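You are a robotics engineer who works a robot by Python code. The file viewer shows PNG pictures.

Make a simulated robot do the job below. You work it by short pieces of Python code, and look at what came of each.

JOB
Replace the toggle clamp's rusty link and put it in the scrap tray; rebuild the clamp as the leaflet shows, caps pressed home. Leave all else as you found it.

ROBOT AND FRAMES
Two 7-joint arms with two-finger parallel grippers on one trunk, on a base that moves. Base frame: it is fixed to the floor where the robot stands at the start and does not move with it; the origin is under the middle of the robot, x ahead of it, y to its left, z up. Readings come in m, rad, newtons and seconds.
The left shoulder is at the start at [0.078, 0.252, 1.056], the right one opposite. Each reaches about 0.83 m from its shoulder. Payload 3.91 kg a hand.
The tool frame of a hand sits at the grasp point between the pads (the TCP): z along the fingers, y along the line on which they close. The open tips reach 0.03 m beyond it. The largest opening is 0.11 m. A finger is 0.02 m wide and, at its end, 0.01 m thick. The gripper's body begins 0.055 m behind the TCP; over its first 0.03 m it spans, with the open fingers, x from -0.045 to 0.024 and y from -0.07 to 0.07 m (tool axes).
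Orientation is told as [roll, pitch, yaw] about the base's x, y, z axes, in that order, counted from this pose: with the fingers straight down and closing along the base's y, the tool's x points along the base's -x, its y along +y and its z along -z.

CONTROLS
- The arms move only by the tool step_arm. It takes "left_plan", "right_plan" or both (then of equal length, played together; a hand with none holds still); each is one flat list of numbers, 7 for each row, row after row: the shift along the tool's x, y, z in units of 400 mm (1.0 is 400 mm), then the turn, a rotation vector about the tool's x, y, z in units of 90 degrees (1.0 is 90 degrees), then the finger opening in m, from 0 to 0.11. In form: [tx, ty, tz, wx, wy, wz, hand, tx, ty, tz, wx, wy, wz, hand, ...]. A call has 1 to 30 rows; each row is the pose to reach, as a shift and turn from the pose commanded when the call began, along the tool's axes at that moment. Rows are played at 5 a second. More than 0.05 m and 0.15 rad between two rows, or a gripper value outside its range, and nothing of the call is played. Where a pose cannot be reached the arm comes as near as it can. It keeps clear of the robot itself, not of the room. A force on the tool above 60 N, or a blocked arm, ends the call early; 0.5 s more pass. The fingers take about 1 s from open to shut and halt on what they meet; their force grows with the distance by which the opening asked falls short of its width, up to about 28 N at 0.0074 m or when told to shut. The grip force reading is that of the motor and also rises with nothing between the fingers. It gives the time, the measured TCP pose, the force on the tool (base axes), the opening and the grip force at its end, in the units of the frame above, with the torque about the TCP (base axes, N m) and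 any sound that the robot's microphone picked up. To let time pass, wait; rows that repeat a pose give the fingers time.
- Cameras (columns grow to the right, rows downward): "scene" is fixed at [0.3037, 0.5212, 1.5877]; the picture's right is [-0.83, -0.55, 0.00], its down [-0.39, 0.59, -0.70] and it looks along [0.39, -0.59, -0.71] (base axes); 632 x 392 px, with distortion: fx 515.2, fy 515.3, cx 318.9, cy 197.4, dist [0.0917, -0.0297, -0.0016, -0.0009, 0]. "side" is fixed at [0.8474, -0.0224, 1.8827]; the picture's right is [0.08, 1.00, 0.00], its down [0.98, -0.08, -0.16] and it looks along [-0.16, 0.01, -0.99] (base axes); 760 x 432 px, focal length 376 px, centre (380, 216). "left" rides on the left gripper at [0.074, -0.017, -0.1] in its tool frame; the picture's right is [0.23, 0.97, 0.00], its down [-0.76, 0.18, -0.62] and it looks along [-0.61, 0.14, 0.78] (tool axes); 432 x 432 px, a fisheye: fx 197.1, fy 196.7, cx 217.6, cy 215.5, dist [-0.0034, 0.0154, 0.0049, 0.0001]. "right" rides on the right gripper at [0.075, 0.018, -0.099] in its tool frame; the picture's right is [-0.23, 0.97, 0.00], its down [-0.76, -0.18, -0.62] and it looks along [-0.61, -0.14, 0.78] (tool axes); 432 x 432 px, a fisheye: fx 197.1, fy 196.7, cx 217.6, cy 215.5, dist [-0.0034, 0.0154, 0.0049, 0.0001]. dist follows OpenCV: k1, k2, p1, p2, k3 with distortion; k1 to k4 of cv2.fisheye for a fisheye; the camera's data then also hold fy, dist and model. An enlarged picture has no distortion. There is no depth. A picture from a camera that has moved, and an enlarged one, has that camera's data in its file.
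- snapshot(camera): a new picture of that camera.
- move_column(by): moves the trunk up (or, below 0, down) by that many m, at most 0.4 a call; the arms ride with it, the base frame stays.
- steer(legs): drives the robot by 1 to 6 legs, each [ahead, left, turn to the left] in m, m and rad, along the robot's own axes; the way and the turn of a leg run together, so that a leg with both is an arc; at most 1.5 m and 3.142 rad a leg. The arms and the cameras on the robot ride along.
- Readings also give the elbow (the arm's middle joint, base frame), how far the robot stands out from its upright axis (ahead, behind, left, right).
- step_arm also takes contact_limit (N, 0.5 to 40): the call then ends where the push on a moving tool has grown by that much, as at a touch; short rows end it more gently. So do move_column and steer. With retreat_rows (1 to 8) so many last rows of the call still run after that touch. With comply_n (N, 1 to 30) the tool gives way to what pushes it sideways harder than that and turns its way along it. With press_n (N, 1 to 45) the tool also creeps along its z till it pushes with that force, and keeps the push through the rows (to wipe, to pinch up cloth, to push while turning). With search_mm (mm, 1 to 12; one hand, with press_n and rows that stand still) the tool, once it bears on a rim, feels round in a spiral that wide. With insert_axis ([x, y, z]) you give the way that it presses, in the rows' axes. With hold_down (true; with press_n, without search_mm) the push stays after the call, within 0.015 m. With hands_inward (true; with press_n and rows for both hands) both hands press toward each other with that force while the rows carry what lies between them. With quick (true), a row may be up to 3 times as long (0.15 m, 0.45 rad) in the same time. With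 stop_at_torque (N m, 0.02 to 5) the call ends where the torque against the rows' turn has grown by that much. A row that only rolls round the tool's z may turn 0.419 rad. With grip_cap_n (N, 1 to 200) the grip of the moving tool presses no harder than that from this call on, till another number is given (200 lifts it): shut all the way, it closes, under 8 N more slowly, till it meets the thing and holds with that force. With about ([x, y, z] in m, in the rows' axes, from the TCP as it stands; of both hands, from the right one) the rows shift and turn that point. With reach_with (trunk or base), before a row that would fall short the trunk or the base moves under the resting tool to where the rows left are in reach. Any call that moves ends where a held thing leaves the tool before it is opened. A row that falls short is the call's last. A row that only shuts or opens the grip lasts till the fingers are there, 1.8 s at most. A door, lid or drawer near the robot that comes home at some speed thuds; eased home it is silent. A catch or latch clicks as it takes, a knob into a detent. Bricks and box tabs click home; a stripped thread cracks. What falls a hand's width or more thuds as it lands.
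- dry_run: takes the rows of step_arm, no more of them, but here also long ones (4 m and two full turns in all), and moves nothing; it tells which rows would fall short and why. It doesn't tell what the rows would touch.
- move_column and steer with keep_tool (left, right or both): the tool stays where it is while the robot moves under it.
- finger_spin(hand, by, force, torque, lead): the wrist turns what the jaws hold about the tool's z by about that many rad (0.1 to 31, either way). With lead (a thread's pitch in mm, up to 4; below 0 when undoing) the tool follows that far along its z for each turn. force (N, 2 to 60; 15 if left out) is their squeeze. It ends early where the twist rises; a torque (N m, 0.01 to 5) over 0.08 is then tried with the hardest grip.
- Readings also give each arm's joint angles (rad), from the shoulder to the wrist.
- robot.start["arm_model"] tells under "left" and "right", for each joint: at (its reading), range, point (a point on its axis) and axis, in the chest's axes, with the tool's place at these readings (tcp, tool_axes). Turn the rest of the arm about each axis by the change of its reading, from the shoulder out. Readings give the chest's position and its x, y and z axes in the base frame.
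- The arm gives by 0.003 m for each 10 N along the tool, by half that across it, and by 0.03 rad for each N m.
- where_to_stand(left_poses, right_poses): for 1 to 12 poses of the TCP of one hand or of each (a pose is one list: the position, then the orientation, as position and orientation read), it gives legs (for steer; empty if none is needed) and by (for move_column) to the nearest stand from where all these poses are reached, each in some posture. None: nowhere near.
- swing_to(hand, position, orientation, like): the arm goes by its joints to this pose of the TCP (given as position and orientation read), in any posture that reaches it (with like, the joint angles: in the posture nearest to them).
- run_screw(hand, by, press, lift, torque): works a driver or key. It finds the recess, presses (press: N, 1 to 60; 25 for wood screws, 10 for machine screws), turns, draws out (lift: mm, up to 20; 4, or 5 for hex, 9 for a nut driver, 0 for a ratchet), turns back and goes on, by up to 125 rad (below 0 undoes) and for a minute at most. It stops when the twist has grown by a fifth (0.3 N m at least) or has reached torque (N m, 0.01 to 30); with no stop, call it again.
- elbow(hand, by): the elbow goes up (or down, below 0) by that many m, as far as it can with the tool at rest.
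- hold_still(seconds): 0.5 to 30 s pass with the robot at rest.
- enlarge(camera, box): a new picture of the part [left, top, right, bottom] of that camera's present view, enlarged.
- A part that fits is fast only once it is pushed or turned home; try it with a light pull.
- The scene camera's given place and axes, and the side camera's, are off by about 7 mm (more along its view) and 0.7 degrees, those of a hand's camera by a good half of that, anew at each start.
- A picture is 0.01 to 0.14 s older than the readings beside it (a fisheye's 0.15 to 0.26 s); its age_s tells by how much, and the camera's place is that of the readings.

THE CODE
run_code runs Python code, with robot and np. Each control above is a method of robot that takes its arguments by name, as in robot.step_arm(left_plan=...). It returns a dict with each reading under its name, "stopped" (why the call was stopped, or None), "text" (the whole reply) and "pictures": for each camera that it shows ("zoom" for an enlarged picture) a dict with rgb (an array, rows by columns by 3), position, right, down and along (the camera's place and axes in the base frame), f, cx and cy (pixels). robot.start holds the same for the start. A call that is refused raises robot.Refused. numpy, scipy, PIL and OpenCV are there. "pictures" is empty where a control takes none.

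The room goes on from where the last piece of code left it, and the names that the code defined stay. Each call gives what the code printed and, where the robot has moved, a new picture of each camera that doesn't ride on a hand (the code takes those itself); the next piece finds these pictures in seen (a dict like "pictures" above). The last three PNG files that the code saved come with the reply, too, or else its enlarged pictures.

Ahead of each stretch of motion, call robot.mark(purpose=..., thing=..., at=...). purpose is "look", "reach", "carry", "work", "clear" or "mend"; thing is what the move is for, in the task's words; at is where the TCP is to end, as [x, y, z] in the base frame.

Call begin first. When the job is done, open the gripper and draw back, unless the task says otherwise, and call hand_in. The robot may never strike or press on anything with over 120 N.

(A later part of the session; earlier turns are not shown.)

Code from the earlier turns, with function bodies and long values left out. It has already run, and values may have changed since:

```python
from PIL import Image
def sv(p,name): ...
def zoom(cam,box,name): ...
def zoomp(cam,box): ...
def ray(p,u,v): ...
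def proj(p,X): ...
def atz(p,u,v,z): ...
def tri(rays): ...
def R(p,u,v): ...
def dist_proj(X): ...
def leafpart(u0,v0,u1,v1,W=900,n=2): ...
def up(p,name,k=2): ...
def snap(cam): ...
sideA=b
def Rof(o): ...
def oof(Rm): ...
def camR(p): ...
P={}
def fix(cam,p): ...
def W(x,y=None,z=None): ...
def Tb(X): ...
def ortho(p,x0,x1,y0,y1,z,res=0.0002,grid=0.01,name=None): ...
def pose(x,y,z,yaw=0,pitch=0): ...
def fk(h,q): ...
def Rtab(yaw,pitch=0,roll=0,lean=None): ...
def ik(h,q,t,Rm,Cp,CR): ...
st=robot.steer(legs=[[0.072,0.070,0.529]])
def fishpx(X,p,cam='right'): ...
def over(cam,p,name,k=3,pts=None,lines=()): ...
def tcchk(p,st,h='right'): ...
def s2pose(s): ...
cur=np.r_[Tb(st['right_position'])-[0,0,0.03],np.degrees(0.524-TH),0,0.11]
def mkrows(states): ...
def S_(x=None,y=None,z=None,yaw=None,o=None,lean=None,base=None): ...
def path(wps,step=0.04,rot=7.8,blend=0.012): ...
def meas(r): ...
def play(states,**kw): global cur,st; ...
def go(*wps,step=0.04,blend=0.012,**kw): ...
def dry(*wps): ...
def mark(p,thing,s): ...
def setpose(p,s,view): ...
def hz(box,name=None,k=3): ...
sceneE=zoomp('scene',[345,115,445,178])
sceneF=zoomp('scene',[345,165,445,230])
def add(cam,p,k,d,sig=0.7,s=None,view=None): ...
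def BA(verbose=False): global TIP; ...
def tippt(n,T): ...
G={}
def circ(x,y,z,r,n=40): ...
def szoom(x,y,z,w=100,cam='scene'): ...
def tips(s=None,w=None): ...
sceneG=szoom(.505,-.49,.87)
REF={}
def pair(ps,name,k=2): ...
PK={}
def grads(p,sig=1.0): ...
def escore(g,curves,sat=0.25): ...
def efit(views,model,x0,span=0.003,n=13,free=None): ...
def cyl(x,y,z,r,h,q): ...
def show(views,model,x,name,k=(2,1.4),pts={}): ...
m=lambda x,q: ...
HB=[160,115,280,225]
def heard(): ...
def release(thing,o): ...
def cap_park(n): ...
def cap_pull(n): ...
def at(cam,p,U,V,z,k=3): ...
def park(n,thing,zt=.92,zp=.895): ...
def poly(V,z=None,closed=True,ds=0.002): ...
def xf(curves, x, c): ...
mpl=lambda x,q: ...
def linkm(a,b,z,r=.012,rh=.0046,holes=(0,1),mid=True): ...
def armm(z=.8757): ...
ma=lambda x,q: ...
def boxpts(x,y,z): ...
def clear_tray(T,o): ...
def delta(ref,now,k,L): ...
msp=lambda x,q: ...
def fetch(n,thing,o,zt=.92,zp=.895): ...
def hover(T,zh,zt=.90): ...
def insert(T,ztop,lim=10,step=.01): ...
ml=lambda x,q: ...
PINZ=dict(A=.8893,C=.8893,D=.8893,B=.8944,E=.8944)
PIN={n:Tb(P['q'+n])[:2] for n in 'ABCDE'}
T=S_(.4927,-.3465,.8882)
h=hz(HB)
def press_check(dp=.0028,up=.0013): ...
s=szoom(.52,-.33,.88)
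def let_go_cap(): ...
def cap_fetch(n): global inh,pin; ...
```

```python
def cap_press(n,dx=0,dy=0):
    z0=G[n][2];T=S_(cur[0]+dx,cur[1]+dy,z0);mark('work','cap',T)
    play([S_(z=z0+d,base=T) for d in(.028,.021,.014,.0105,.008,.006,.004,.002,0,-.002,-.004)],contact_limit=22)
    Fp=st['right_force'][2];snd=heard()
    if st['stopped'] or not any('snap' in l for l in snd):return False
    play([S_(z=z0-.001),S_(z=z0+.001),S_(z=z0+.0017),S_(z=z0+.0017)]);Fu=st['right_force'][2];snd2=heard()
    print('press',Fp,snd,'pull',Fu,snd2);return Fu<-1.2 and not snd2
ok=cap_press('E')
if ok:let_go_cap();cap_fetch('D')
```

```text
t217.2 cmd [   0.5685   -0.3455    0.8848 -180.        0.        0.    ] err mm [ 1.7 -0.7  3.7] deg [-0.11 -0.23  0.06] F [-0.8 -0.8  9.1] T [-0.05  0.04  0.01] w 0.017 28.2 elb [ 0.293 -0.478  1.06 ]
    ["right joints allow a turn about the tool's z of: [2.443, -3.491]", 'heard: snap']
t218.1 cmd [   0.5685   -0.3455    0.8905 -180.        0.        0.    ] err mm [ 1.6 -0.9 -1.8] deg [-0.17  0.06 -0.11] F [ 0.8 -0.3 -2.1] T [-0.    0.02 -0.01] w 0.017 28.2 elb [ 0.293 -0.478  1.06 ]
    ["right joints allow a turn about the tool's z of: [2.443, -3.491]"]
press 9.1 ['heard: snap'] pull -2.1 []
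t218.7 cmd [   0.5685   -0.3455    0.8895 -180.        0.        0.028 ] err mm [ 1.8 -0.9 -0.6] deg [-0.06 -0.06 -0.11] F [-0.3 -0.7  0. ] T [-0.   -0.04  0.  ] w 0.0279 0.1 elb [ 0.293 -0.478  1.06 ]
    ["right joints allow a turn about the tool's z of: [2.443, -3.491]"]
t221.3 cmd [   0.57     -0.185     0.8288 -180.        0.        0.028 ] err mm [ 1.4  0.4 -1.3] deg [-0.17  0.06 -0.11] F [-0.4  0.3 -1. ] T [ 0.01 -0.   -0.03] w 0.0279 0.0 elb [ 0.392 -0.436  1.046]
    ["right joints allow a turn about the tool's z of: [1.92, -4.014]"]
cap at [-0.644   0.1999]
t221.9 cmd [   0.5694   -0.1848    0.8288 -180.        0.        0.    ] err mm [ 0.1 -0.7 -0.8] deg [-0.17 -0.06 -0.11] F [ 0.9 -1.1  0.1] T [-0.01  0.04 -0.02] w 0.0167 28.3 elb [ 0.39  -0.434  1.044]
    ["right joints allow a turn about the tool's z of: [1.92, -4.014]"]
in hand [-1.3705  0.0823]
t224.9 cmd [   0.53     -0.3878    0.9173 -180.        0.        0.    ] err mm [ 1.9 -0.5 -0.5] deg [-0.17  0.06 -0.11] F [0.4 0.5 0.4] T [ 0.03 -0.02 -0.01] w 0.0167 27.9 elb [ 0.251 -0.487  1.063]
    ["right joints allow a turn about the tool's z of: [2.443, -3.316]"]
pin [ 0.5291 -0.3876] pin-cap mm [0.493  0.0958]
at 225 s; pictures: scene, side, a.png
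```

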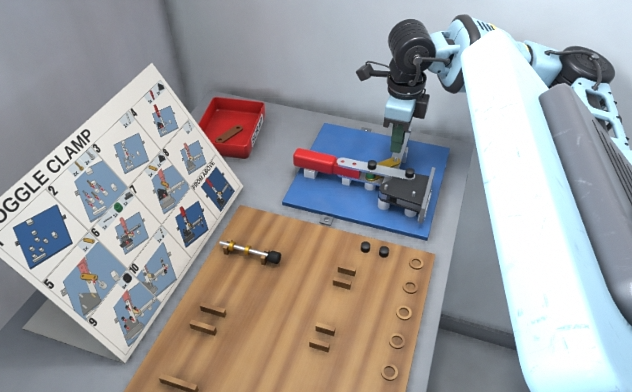

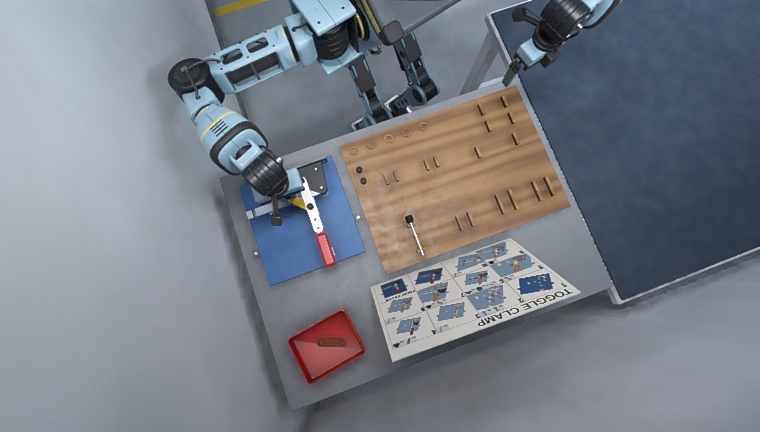

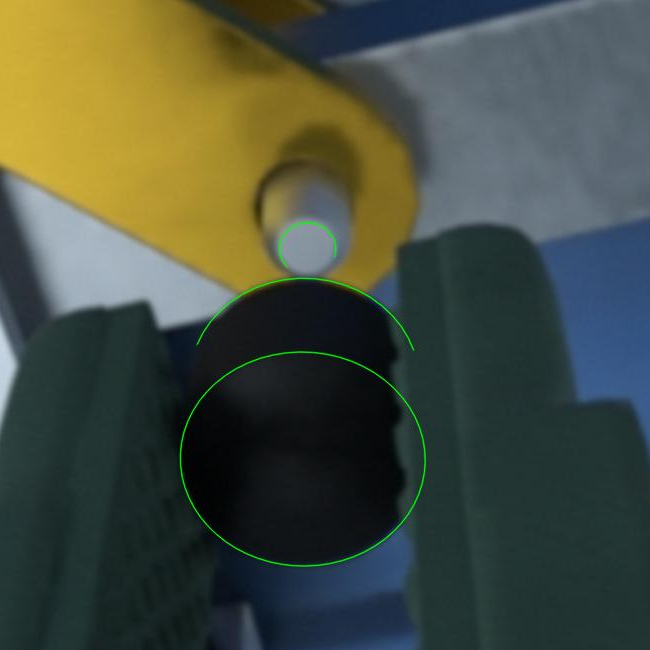

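```python
ok=cap_press('D',dx=-.0002)
if ok:let_go_cap();cap_fetch('C')
```

```text
t227.5 cmd [   0.5298   -0.3878    0.8798 -180.        0.        0.    ] err mm [ 1.4 -0.5  3.7] deg [-0.17 -0.11 -0.05] F [-0.1 -0.8 10.4] T [-0.06  0.01  0.02] w 0.0167 28.5 elb [ 0.244 -0.49   1.059]
    ["right joints allow a turn about the tool's z of: [2.443, -3.316]", 'heard: snap']
t228.4 cmd [   0.5298   -0.3878    0.8855 -180.        0.        0.    ] err mm [ 1.3 -0.6 -1.7] deg [-0.06  0.17 -0.05] F [ 0.6  0.7 -2.2] T [ 0.01 -0.    0.02] w 0.0167 28.3 elb [ 0.244 -0.49   1.059]
    ["right joints allow a turn about the tool's z of: [2.443, -3.316]"]
press 10.4 ['heard: snap'] pull -2.2 []
t229.1 cmd [   0.5298   -0.3878    0.8845 -180.        0.        0.028 ] err mm [ 1.4 -0.7 -0.6] deg [-0.06  0.17 -0.05] F [-0.3 -1.2  0.6] T [-0.   -0.01 -0.02] w 0.0282 0.1 elb [ 0.242 -0.487  1.06 ]
    ["right joints allow a turn about the tool's z of: [2.443, -3.316]"]
t232.0 cmd [   0.535    -0.185     0.8288 -180.        0.        0.028 ] err mm [ 0.3  0.3 -0.7] deg [-0.06  0.17 -0.05] F [1.2 0.1 0.4] T [-0.02 -0.01 -0.01] w 0.0282 0.1 elb [ 0.374 -0.447  1.048]
    ["right joints allow a turn about the tool's z of: [1.745, -4.014]"]
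cap at [-0.6876  0.1239]
t232.6 cmd [   0.5343   -0.1849    0.8288 -180.        0.        0.    ] err mm [ 0.9  0.2 -0.8] deg [ 0.06  0.17 -0.05] F [-0.5 -0.6  0. ] T [-0.01  0.01 -0.02] w 0.0171 28.1 elb [ 0.374 -0.447  1.048]
    ["right joints allow a turn about the tool's z of: [1.745, -4.014]"]
in hand [-0.3066  0.1164]
t235.1 cmd [   0.5283   -0.3012    0.9173 -180.        0.        0.    ] err mm [ 1.5 -0.8  0. ] deg [ 0.06  0.17 -0.05] F [ 0.  -0.3  0.1] T [ 0.01 -0.04  0.01] w 0.0165 28.6 elb [ 0.291 -0.48   1.065]
    ["right joints allow a turn about the tool's z of: [2.269, -3.665]"]
pin [ 0.5279 -0.3007] pin-cap mm [-0.0848  0.3638]
at 235 s; pictures: scene, side, a.png
```

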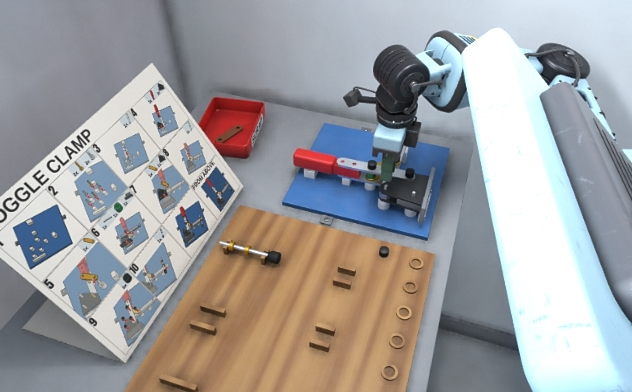

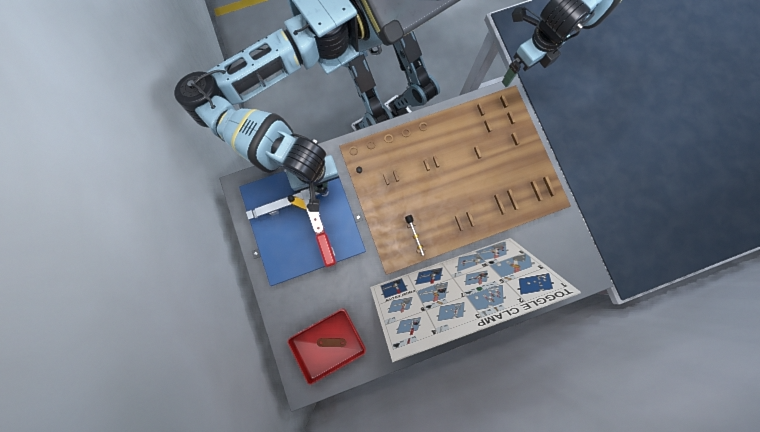

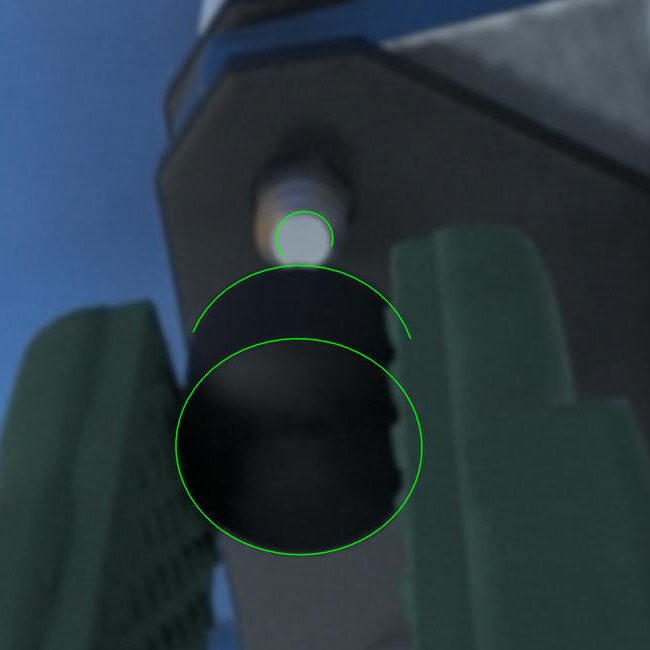

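```python
ok=cap_press('C',dx=-.0002,dy=.0003)
if ok:let_go_cap();cap_fetch('A')
```

```text
t237.7 cmd [   0.5281   -0.3009    0.8798 -180.        0.        0.    ] err mm [-0.8  1.   3.1] deg [-0.17 -0.11 -0.17] F [-0.1 -0.4 10.3] T [-0.03  0.05  0.04] w 0.0165 27.4 elb [ 0.286 -0.481  1.062]
    ["right joints allow a turn about the tool's z of: [2.269, -3.665]", 'heard: snap']
t238.6 cmd [   0.5281   -0.3009    0.8855 -180.        0.        0.    ] err mm [-0.7  1.  -2.5] deg [ 0.    0.06 -0.11] F [ 0.4  0.6 -2.7] T [ 0.01 -0.01  0.  ] w 0.0165 27.3 elb [ 0.286 -0.481  1.062]
    ["right joints allow a turn about the tool's z of: [2.269, -3.665]"]
press 10.3 ['heard: snap'] pull -2.7 []
t239.3 cmd [   0.5281   -0.3009    0.8845 -180.        0.        0.028 ] err mm [-0.6  0.9 -1.4] deg [ 0.    0.06 -0.11] F [ 1.   0.9 -0.1] T [ 0.   -0.03 -0.01] w 0.0275 0.0 elb [ 0.286 -0.481  1.062]
    ["right joints allow a turn about the tool's z of: [2.269, -3.665]"]
t242.0 cmd [   0.5      -0.185     0.8288 -180.        0.        0.028 ] err mm [ 0.6 -0.9 -0.9] deg [ 0.    0.06 -0.11] F [-0.7  0.8  0. ] T [-0.01  0.01 -0.02] w 0.0275 0.0 elb [ 0.353 -0.457  1.052]
    ["right joints allow a turn about the tool's z of: [1.745, -4.189]"]
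cap at [-0.6667  1.1986]
t242.6 cmd [   0.4993   -0.1838    0.8288 -180.        0.        0.    ] err mm [ 0.9 -0.1 -0.2] deg [ 0.    0.06 -0.11] F [-0.1  0.9 -0.1] T [ 0.01 -0.01  0.03] w 0.017 28.1 elb [ 0.353 -0.458  1.05 ]
    ["right joints allow a turn about the tool's z of: [1.745, -4.189]"]
in hand [-0.4444  0.141 ]
t245.3 cmd [   0.474    -0.2997    0.9173 -180.        0.        0.    ] err mm [ 1.  -0.7 -1.3] deg [-0.11  0.06 -0.11] F [-0.1 -0.5  0.4] T [ 0.03 -0.04  0.  ] w 0.017 27.9 elb [ 0.243 -0.486  1.056]
    ["right joints allow a turn about the tool's z of: [2.094, -3.665]"]
pin [ 0.4733 -0.2991] pin-cap mm [-0.2237  0.4991]
at 245 s; pictures: scene, side, a.png
```

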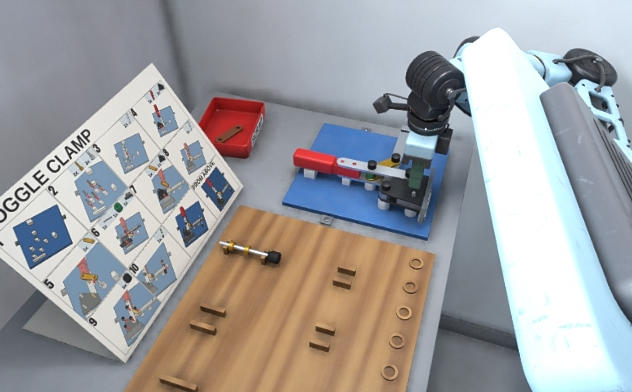

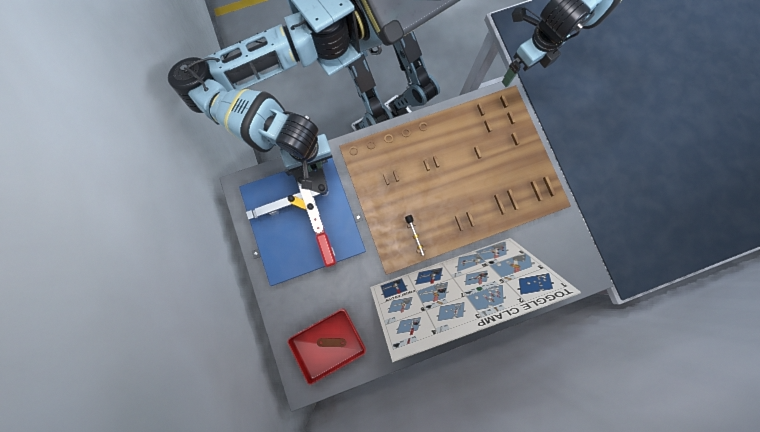

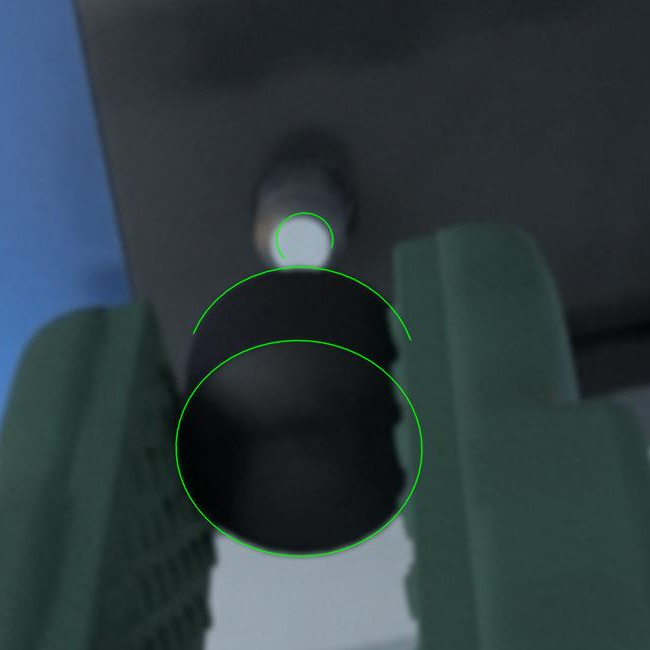

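```python
ok=cap_press('A',dx=-.0004,dy=.0004)
HS=[150,90,290,220]
if ok:
    let_go_cap()
    PK['spindle'][2]=.835
    fetch('spindle','spindle',.028,zp=.90)
    h=hz(HS);pair([REF['spindleP'],h,REF['spindle0']],'a.png',1.5)
    dE=szoom(.53,-.45,.88,126,'side');print(over('side',dE,'b.png',2,pts={k:P[k] for k in ('s1','s2','s3','s4','an','af','cD')}))
```

```text
t247.9 cmd [   0.4736   -0.2993    0.8798 -180.        0.        0.    ] err mm [ 0.7 -0.3  3.9] deg [-0.06  0.   -0.28] F [-1.6 -0.5 11. ] T [-0.02  0.04 -0.01] w 0.017 28.1 elb [ 0.234 -0.488  1.061]
    ["right joints allow a turn about the tool's z of: [2.094, -3.665]", 'heard: snap']
t248.8 cmd [   0.4736   -0.2993    0.8855 -180.        0.        0.    ] err mm [ 0.8 -0.7 -1.6] deg [ 0.    0.11 -0.11] F [ 0.5 -0.4 -3.6] T [-0.03 -0.   -0.01] w 0.017 27.9 elb [ 0.234 -0.488  1.061]
    ["right joints allow a turn about the tool's z of: [2.094, -3.665]"]
press 11.0 ['heard: snap'] pull -3.6 []
t249.5 cmd [   0.4736   -0.2993    0.8845 -180.        0.        0.028 ] err mm [ 0.9 -0.7 -0.6] deg [ 0.    0.11 -0.11] F [0.2 0.9 0.8] T [ 0.01 -0.04 -0.02] w 0.0279 0.1 elb [ 0.234 -0.488  1.061]
    ["right joints allow a turn about the tool's z of: [2.094, -3.665]"]
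t252.9 cmd [   0.7197   -0.1019    0.835  -180.        0.        0.028 ] err mm [ 0.8  0.  -1.5] deg [ 0.    0.11 -0.11] F [-0.1 -0.1  0.4] T [ 0.03 -0.04 -0.01] w 0.0279 0.0 elb [ 0.501 -0.316  1.042]
    ["right joints allow a turn about the tool's z of: [2.094, -3.84]"]
{'s1': (562, 556), 's2': (523, 570), 's3': (535, 468), 's4': (496, 482), 'an': (432, 504), 'af': (460, 592), 'cD': (972, 343)}
at 253 s; pictures: scene, side, a.png, b.png
```

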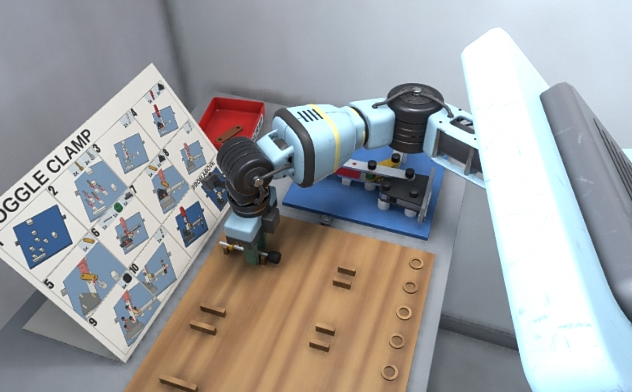

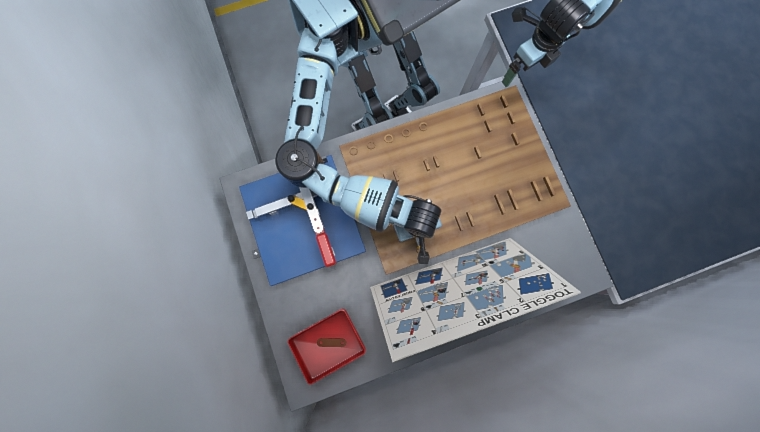

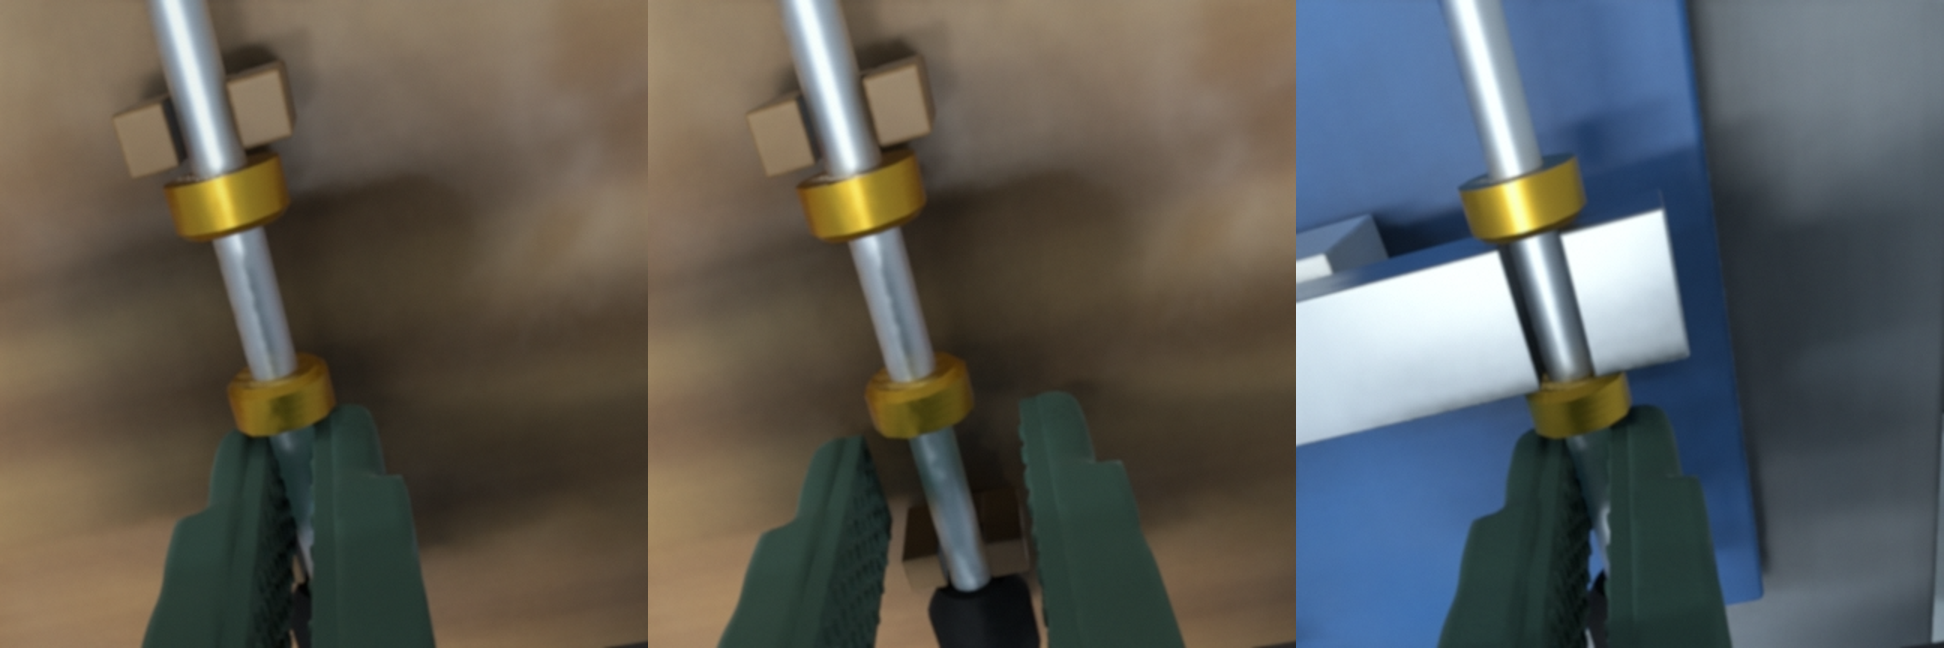

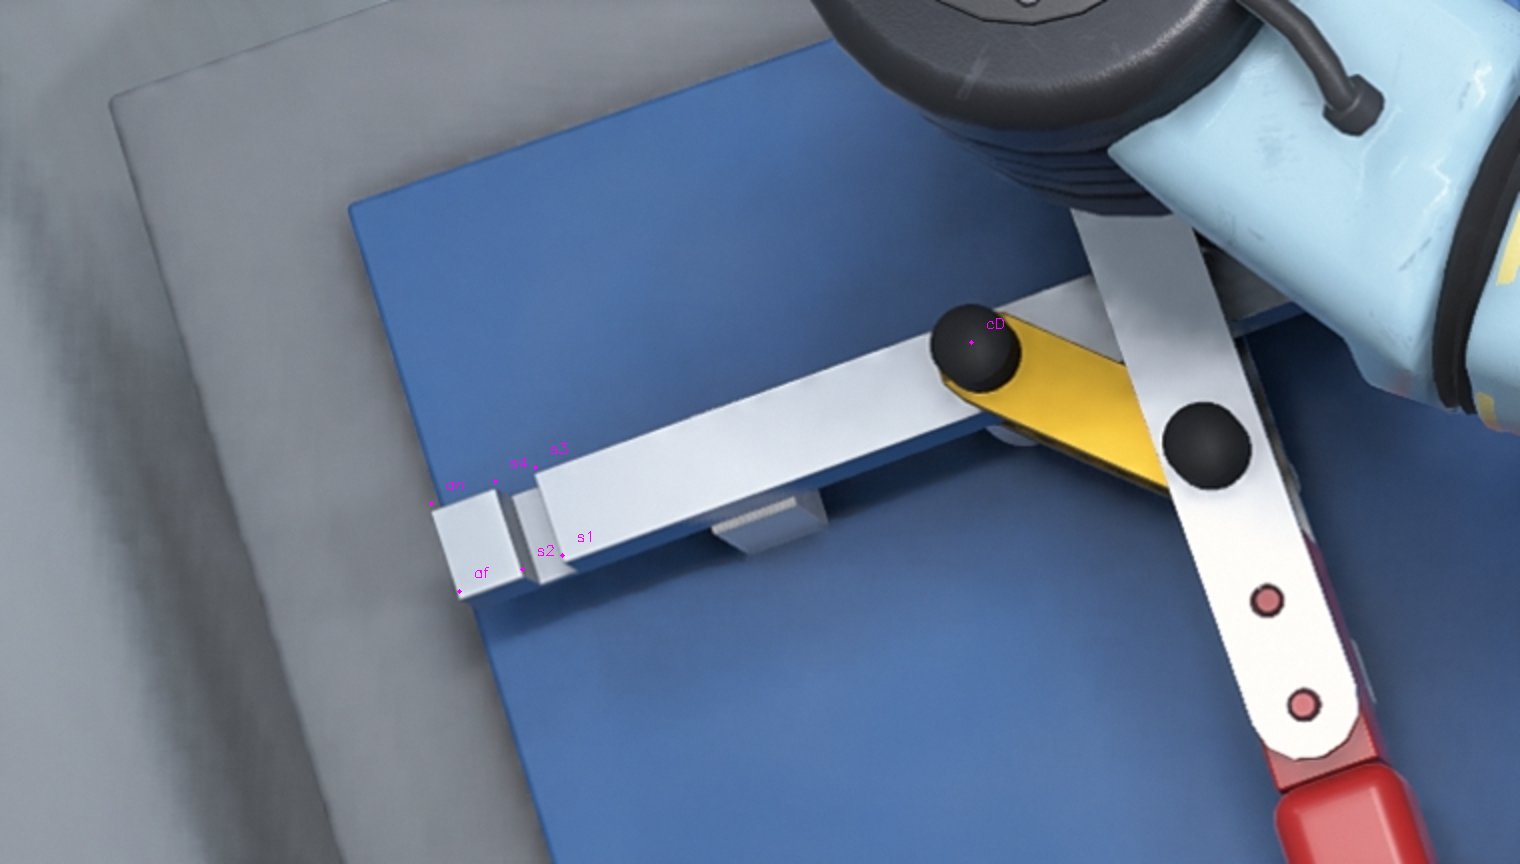

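```python
sl=np.mean([at('side',dE,*uv,.8768,2) for uv in((565,562),(524,577),(536,474),(496,489))],0);sl0=np.mean([Tb(P['s%d'%i]) for i in(1,2,3,4)],0);print(sl,sl0)
play([S_(.7199,-.1005,.8358)]);play([S_(o=0)]);h0=hz(HS)
T=S_(*(G['spindle'][:2]+(sl-sl0)[:2]),.8635,-179.7);mark('carry','spindle',T)
zh=.883
play(list(path([S_(z=.885),S_(.69,-.16,.925),S_(z=.925,base=T),S_(z=zh+.005,base=T)],blend=.008))+[S_(z=zh+d,base=T) for d in(.0025,.001,.0003,0)])
h=hz(HS);s=szoom(.505,-.49,.87)
pair([REF['spindle0'],h],'a.png',2.2);over('scene',s,'b.png',2,pts={})
```

```text
[ 0.5304 -0.4964  0.8768] [ 0.5288 -0.4962  0.8768]
t253.4 cmd [   0.7199   -0.1005    0.8358 -180.        0.        0.028 ] err mm [ 0.7 -0.6 -0.2] deg [ 0.    0.11 -0.11] F [ 0.6 -0.1  0.1] T [0.02 0.01 0.02] w 0.0279 0.1 elb [ 0.499 -0.318  1.044]
    ["right joints allow a turn about the tool's z of: [2.094, -3.84]"]
t254.2 cmd [   0.7199   -0.1005    0.8358 -180.        0.        0.    ] err mm [ 0.7 -0.6 -0.2] deg [ 0.    0.11 -0.11] F [ 0.4 -0.6  0.1] T [0.03 0.01 0.01] w 0.0071 27.5 elb [ 0.499 -0.318  1.044]
    ["right joints allow a turn about the tool's z of: [2.094, -3.84]"]
t258.3 cmd [   0.4975   -0.4962    0.883  -179.7       0.        0.    ] err mm [ 1.2 -0.4 -0.9] deg [0.11 0.   0.16] F [-0.3 -0.  -0.5] T [ 0.01 -0.    0.02] w 0.0071 27.6 elb [ 0.19  -0.49   1.071]
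    ["right joints allow a turn about the tool's z of: [2.967, -2.967]"]
at 258 s; pictures: scene, side, a.png, b.png
```

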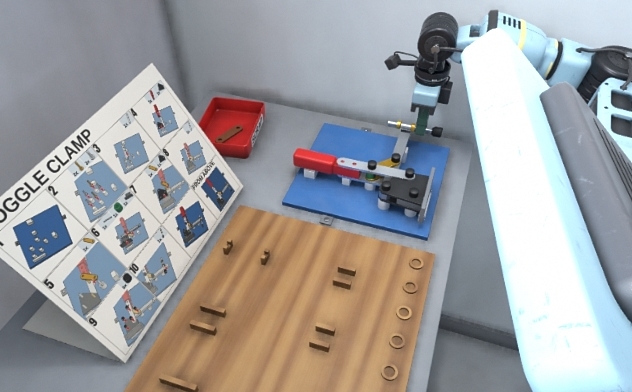

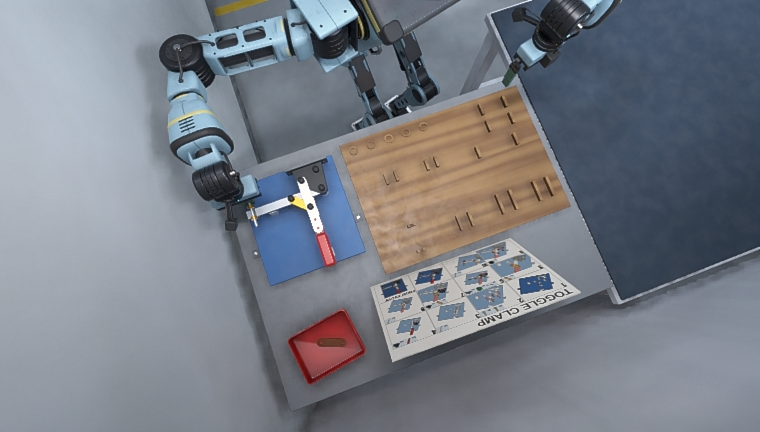

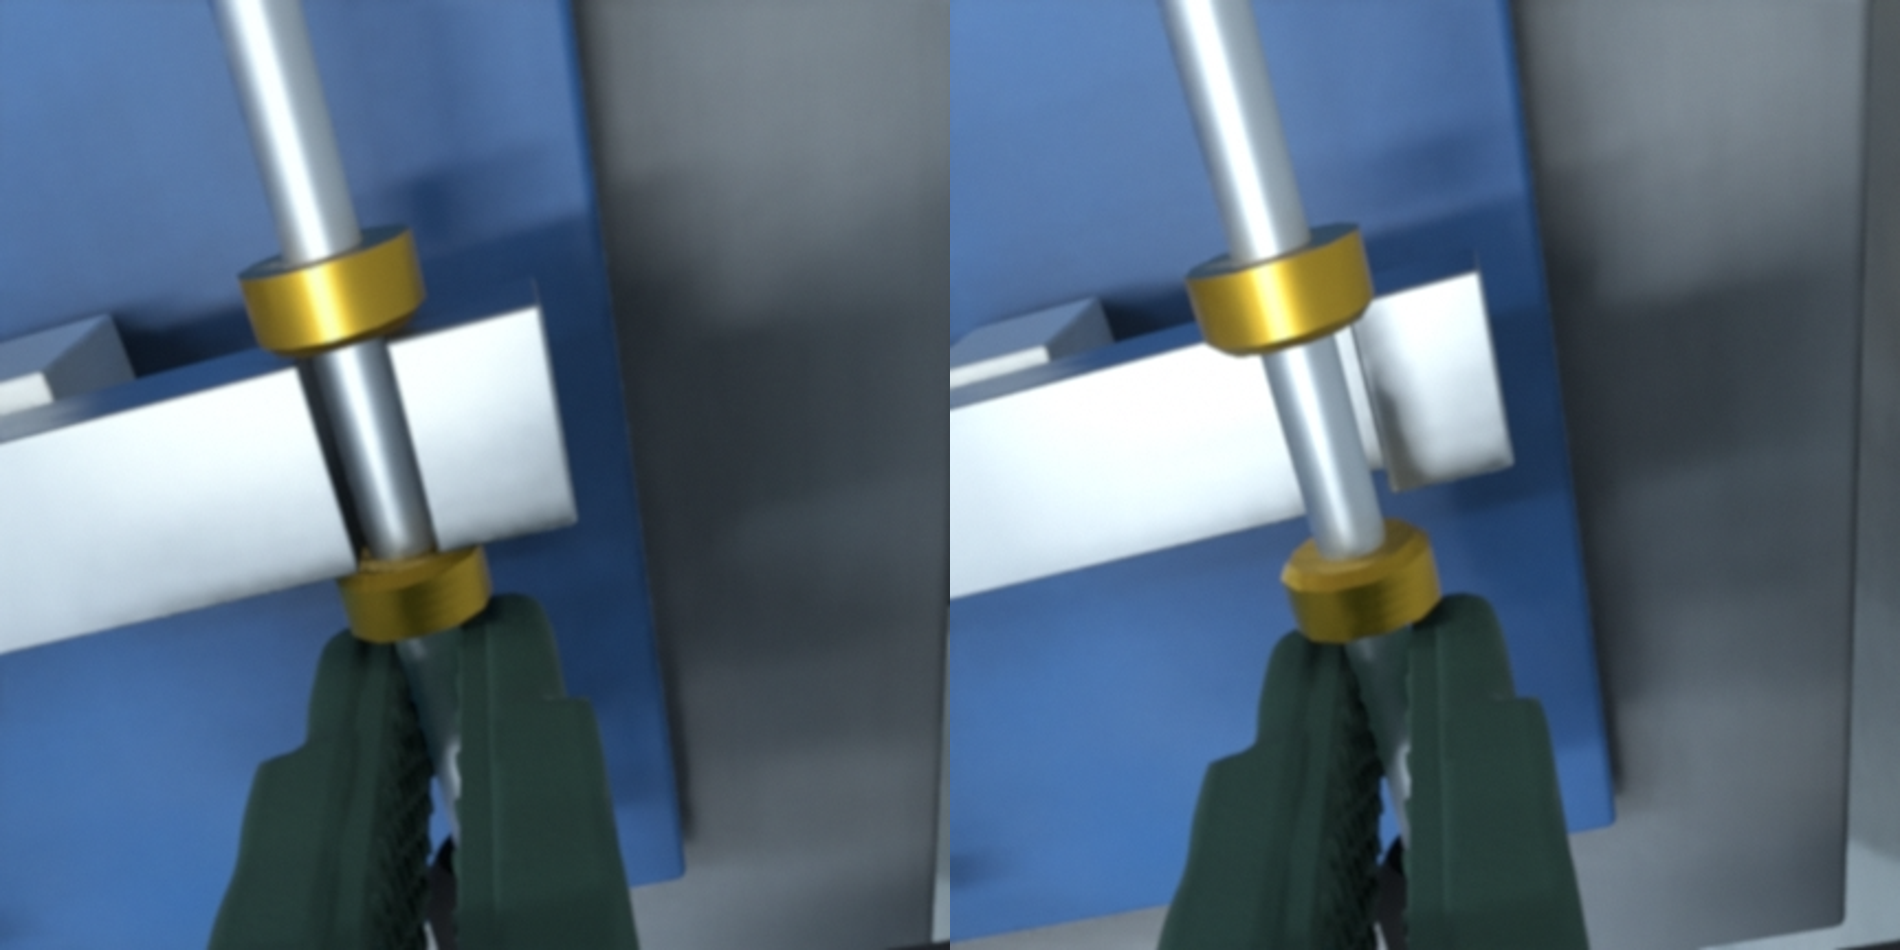

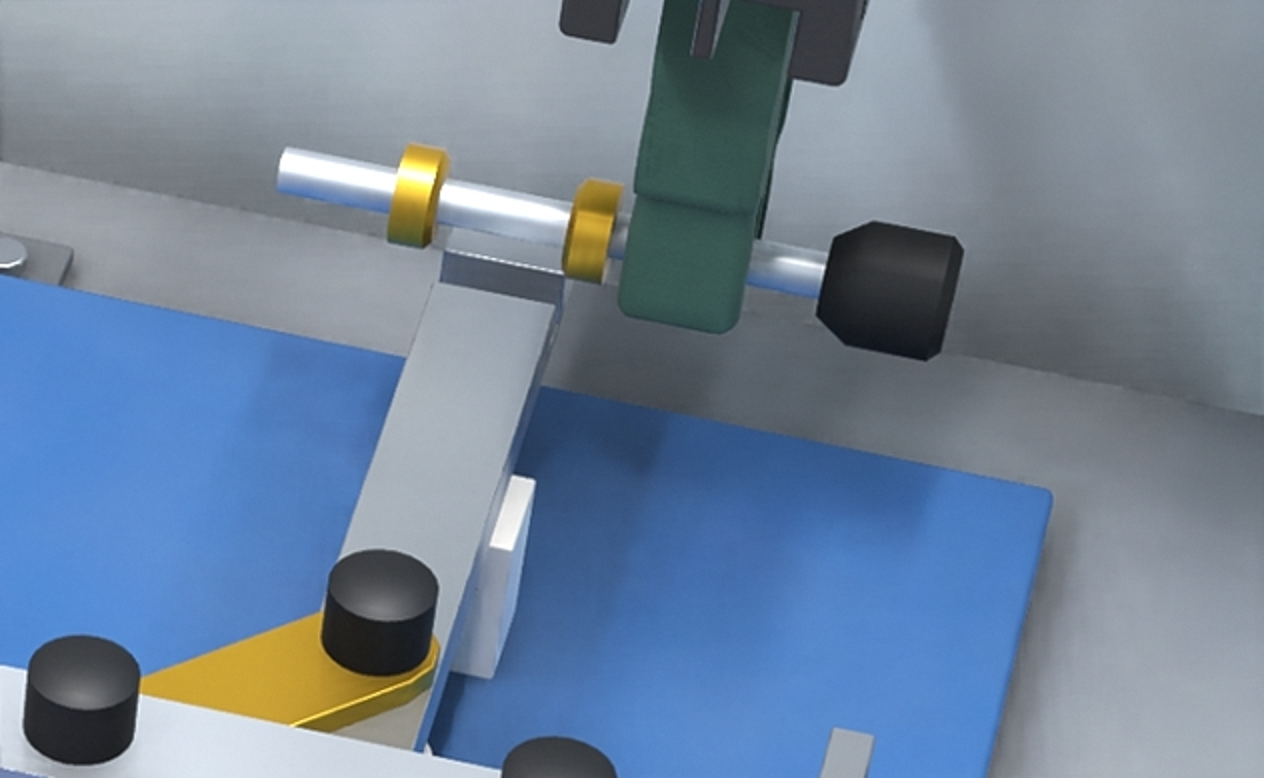

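```python
A=np.mean([at('right',REF['spindle0'],*uv,.8763,2.2) for uv in((539,306),(577,520),(440,549))],0)
B=np.mean([at('right',h,*uv,.8763,2.2) for uv in((527,270),(563,462),(442,491))],0)
tg=G['spindle'][:2]+(B-A)[:2];print(tg,cur[:2]);assert np.linalg.norm(tg-cur[:2])<.0015
T=S_(*(0.7*tg+0.3*cur[:2]+[0,-.0001]),.8628);mark('work','spindle',T)
play([S_(z=z,base=T) for z in(.8815,.879,.8765,.874,.8715,.869,.8665,.8645,.8628)],contact_limit=9)
if st['stopped']:cur[:3]=[T[0],T[1],cur[2]+.0007]
h=hz(HS);s=szoom(.505,-.49,.87)
pair([REF['spindle0'],h],'a.png',1.5);pair([sceneG,s],'b.png',1.5)
```

```text
[ 0.4975 -0.4958] [ 0.4975 -0.4962]
t260.4 cmd [   0.4975   -0.496     0.8628 -179.7       0.        0.    ] err mm [ 0.6 -0.1  0. ] deg [0.11 0.   0.16] F [-0.3 -0.7 -0.1] T [ 0.01 -0.02  0.  ] w 0.0071 28.2 elb [ 0.193 -0.486  1.068]
    ["right joints allow a turn about the tool's z of: [2.793, -2.967]", 'heard: snap']
at 260 s; pictures: scene, side, a.png, b.png
```

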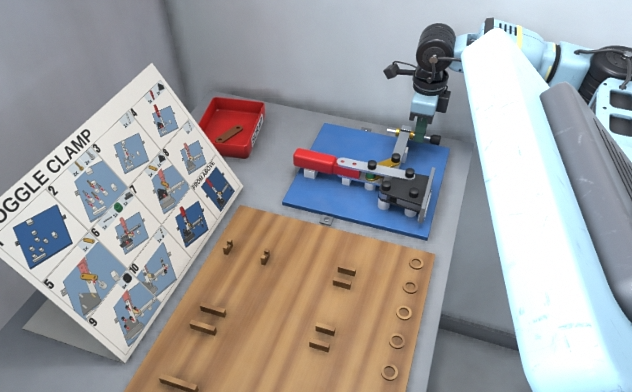

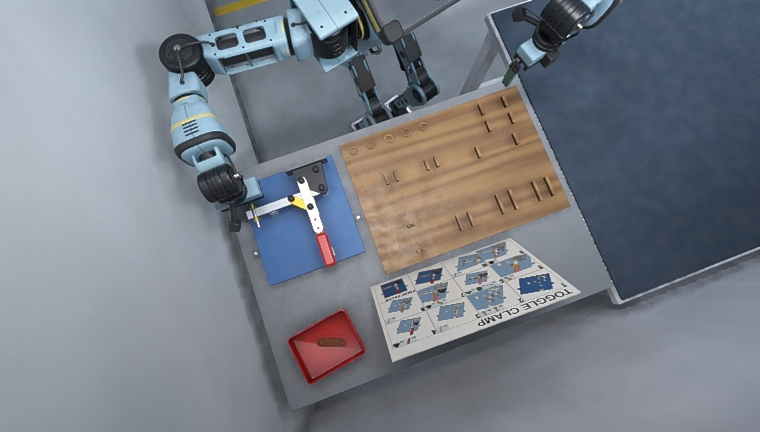

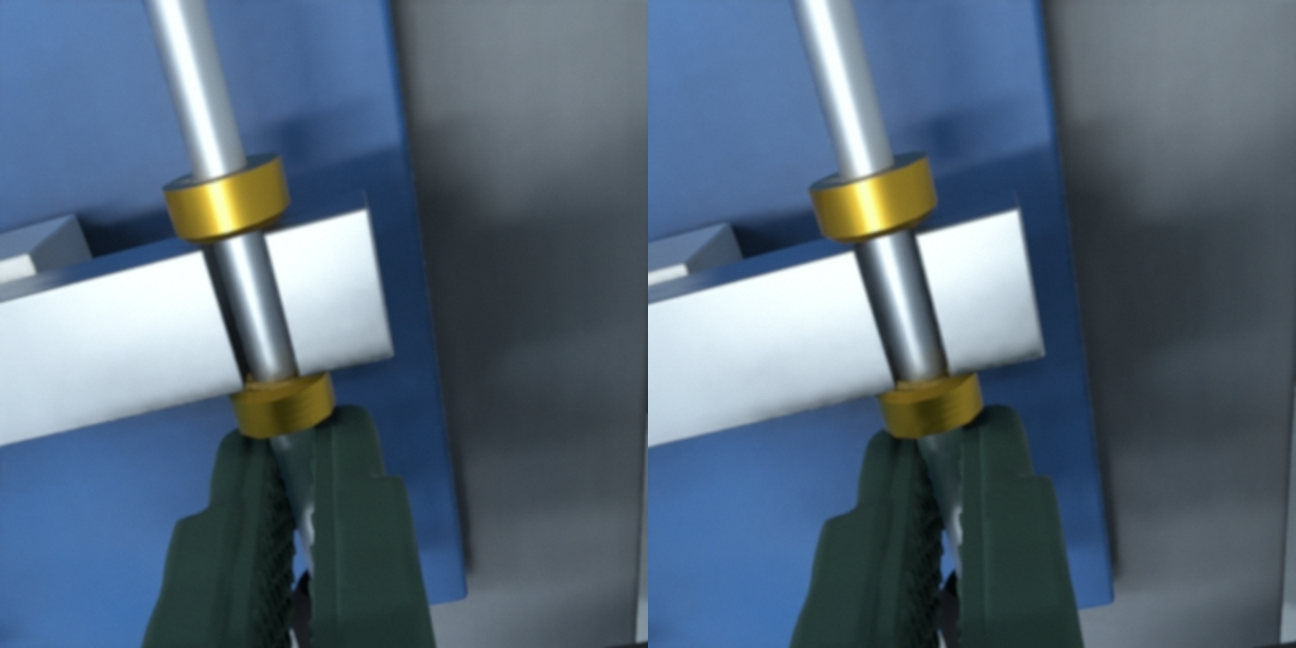

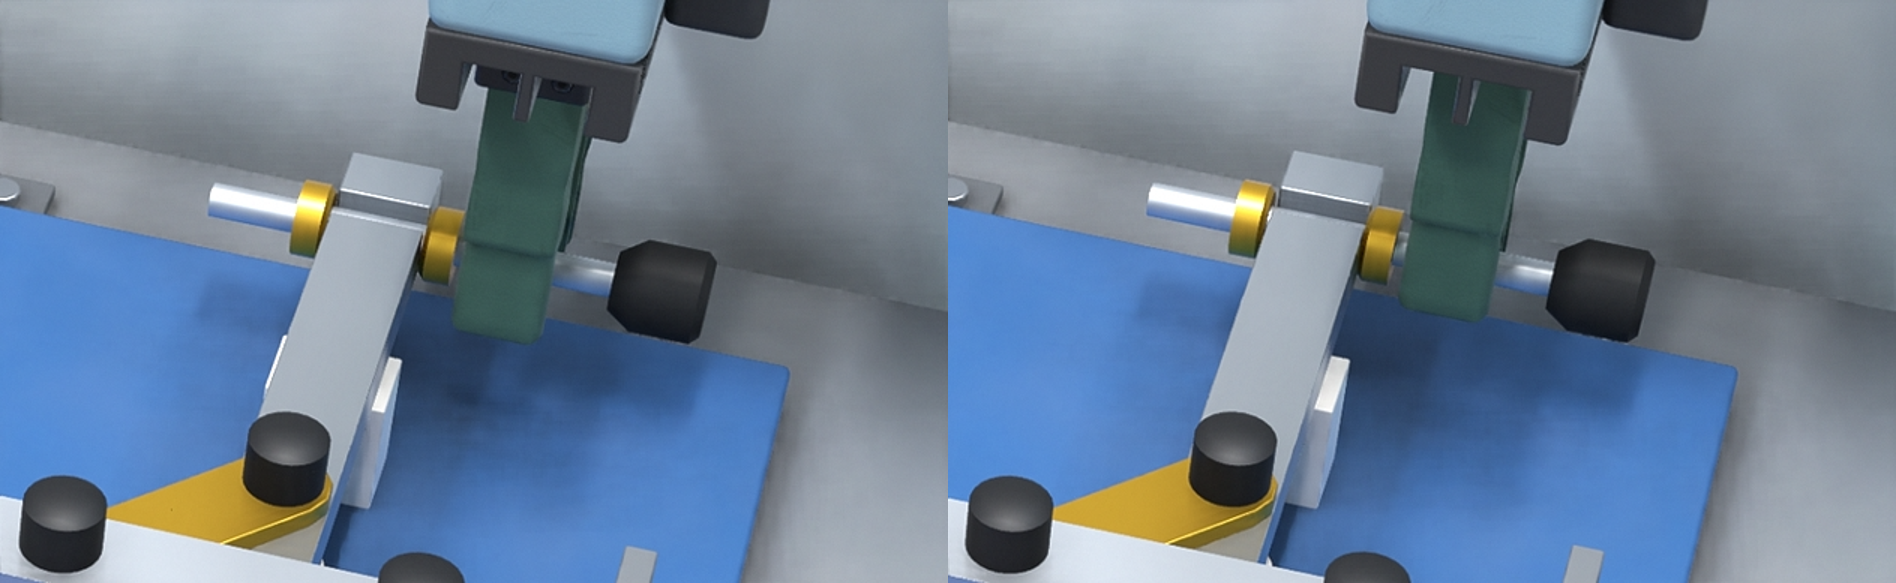

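```python
play([S_(z=.8616),S_(z=.861),S_(z=.861)]);s1=heard()
play([S_(z=.863),S_(z=.864),S_(z=.864)]);s2=heard();print(s1,s2)
h2=hz(HS);pair([h,h2],'a.png',1.5)
```

```text
t261.0 cmd [   0.4975   -0.496     0.861  -179.7       0.        0.    ] err mm [ 0.4 -0.5  2. ] deg [ 0.12 -0.11  0.16] F [-1.1 -0.3  4.2] T [-0.   -0.01  0.  ] w 0.0071 28.4 elb [ 0.191 -0.488  1.071]
    ["right joints allow a turn about the tool's z of: [2.793, -2.967]"]
t261.7 cmd [   0.4975   -0.496     0.864  -179.7       0.        0.    ] err mm [ 0.6 -0.5 -0.8] deg [0.17 0.12 0.22] F [-0.6 -0.4 -1. ] T [-0.03  0.03  0.03] w 0.0071 28.1 elb [ 0.189 -0.489  1.072]
    ["right joints allow a turn about the tool's z of: [2.793, -2.967]"]
[] []
at 262 s; pictures: scene, side, a.png
```

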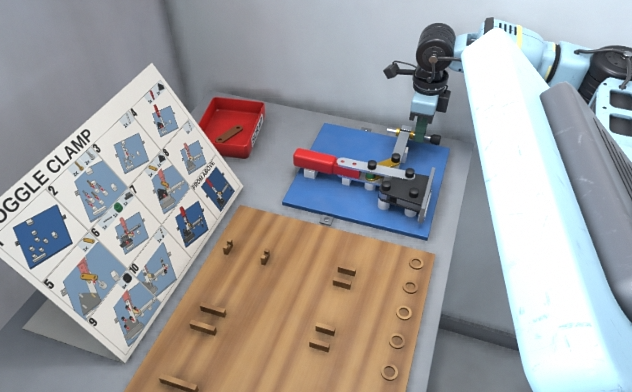

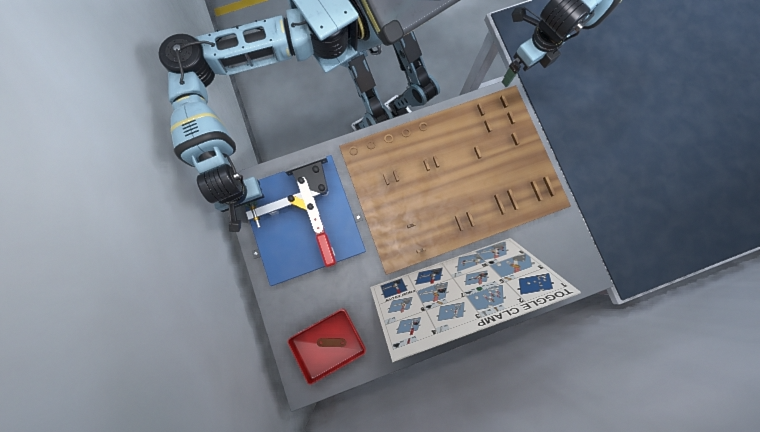

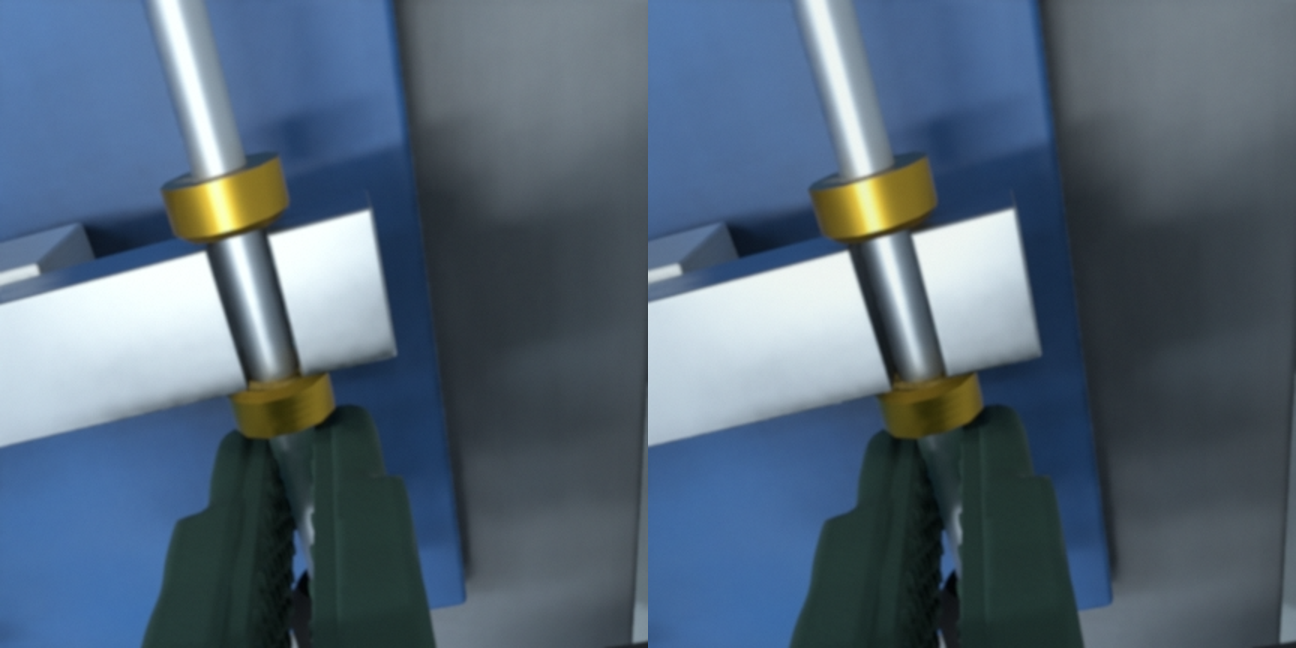

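```python
E_=S_(.51,-.47,1.0,o=.08);mark('clear','spindle',E_)
play([S_(z=.8632,o=.028)])
go(S_(z=.91),E_)
a=zoomp('scene',[345,115,445,178]);b=zoomp('scene',[345,165,445,230]);c=zoomp('side',[240,155,335,230])
pair([sceneE,a],'a.png',1.5);pair([sceneF,b],'b.png',1.5);pair([sideA,c],'c.png',1.3)
for n in 'ABCDE':
    m=lambda x,q:cyl(x[0],x[1],x[2],.009,.012,q)
    v0,v1=((sceneF,b) if n in 'ABC' else (sceneE,a))
    x0=efit([('scene',v0),('side',sideA)],m,Tb(P['c'+n]),span=.001,n=5);x1=efit([('scene',v1),('side',c)],m,x0,span=.001,n=5);print(n,((x1-x0)*1e3).round(2))
```

```text
t262.3 cmd [   0.4975   -0.496     0.8632 -179.7       0.        0.028 ] err mm [ 1.  -0.4  0. ] deg [0.17 0.12 0.22] F [-0.4 -0.1  0.6] T [0.02 0.03 0.01] w 0.028 0.0 elb [ 0.189 -0.489  1.072]
    ["right joints allow a turn about the tool's z of: [2.793, -2.967]"]
t263.9 cmd [   0.51   -0.47    1.   -179.7     0.      0.08] err mm [-0.1 -0.5 -1.2] deg [-0.23  0.28  0.22] F [-0.9 -1.1 -0.4] T [-0.04  0.02  0.01] w 0.0793 0.0 elb [ 0.225 -0.485  1.098]
    ["right joints allow a turn about the tool's z of: [2.793, -3.142]"]
A [ 0.3  -0.19  0.08]
B [ 0.49 -0.09 -0.05]
C [-0.1   0.16  0.03]
D [0.41 0.11 0.01]
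E [ 0.39  0.21 -0.01]
at 264 s; pictures: scene, side, a.png, b.png, c.png
```

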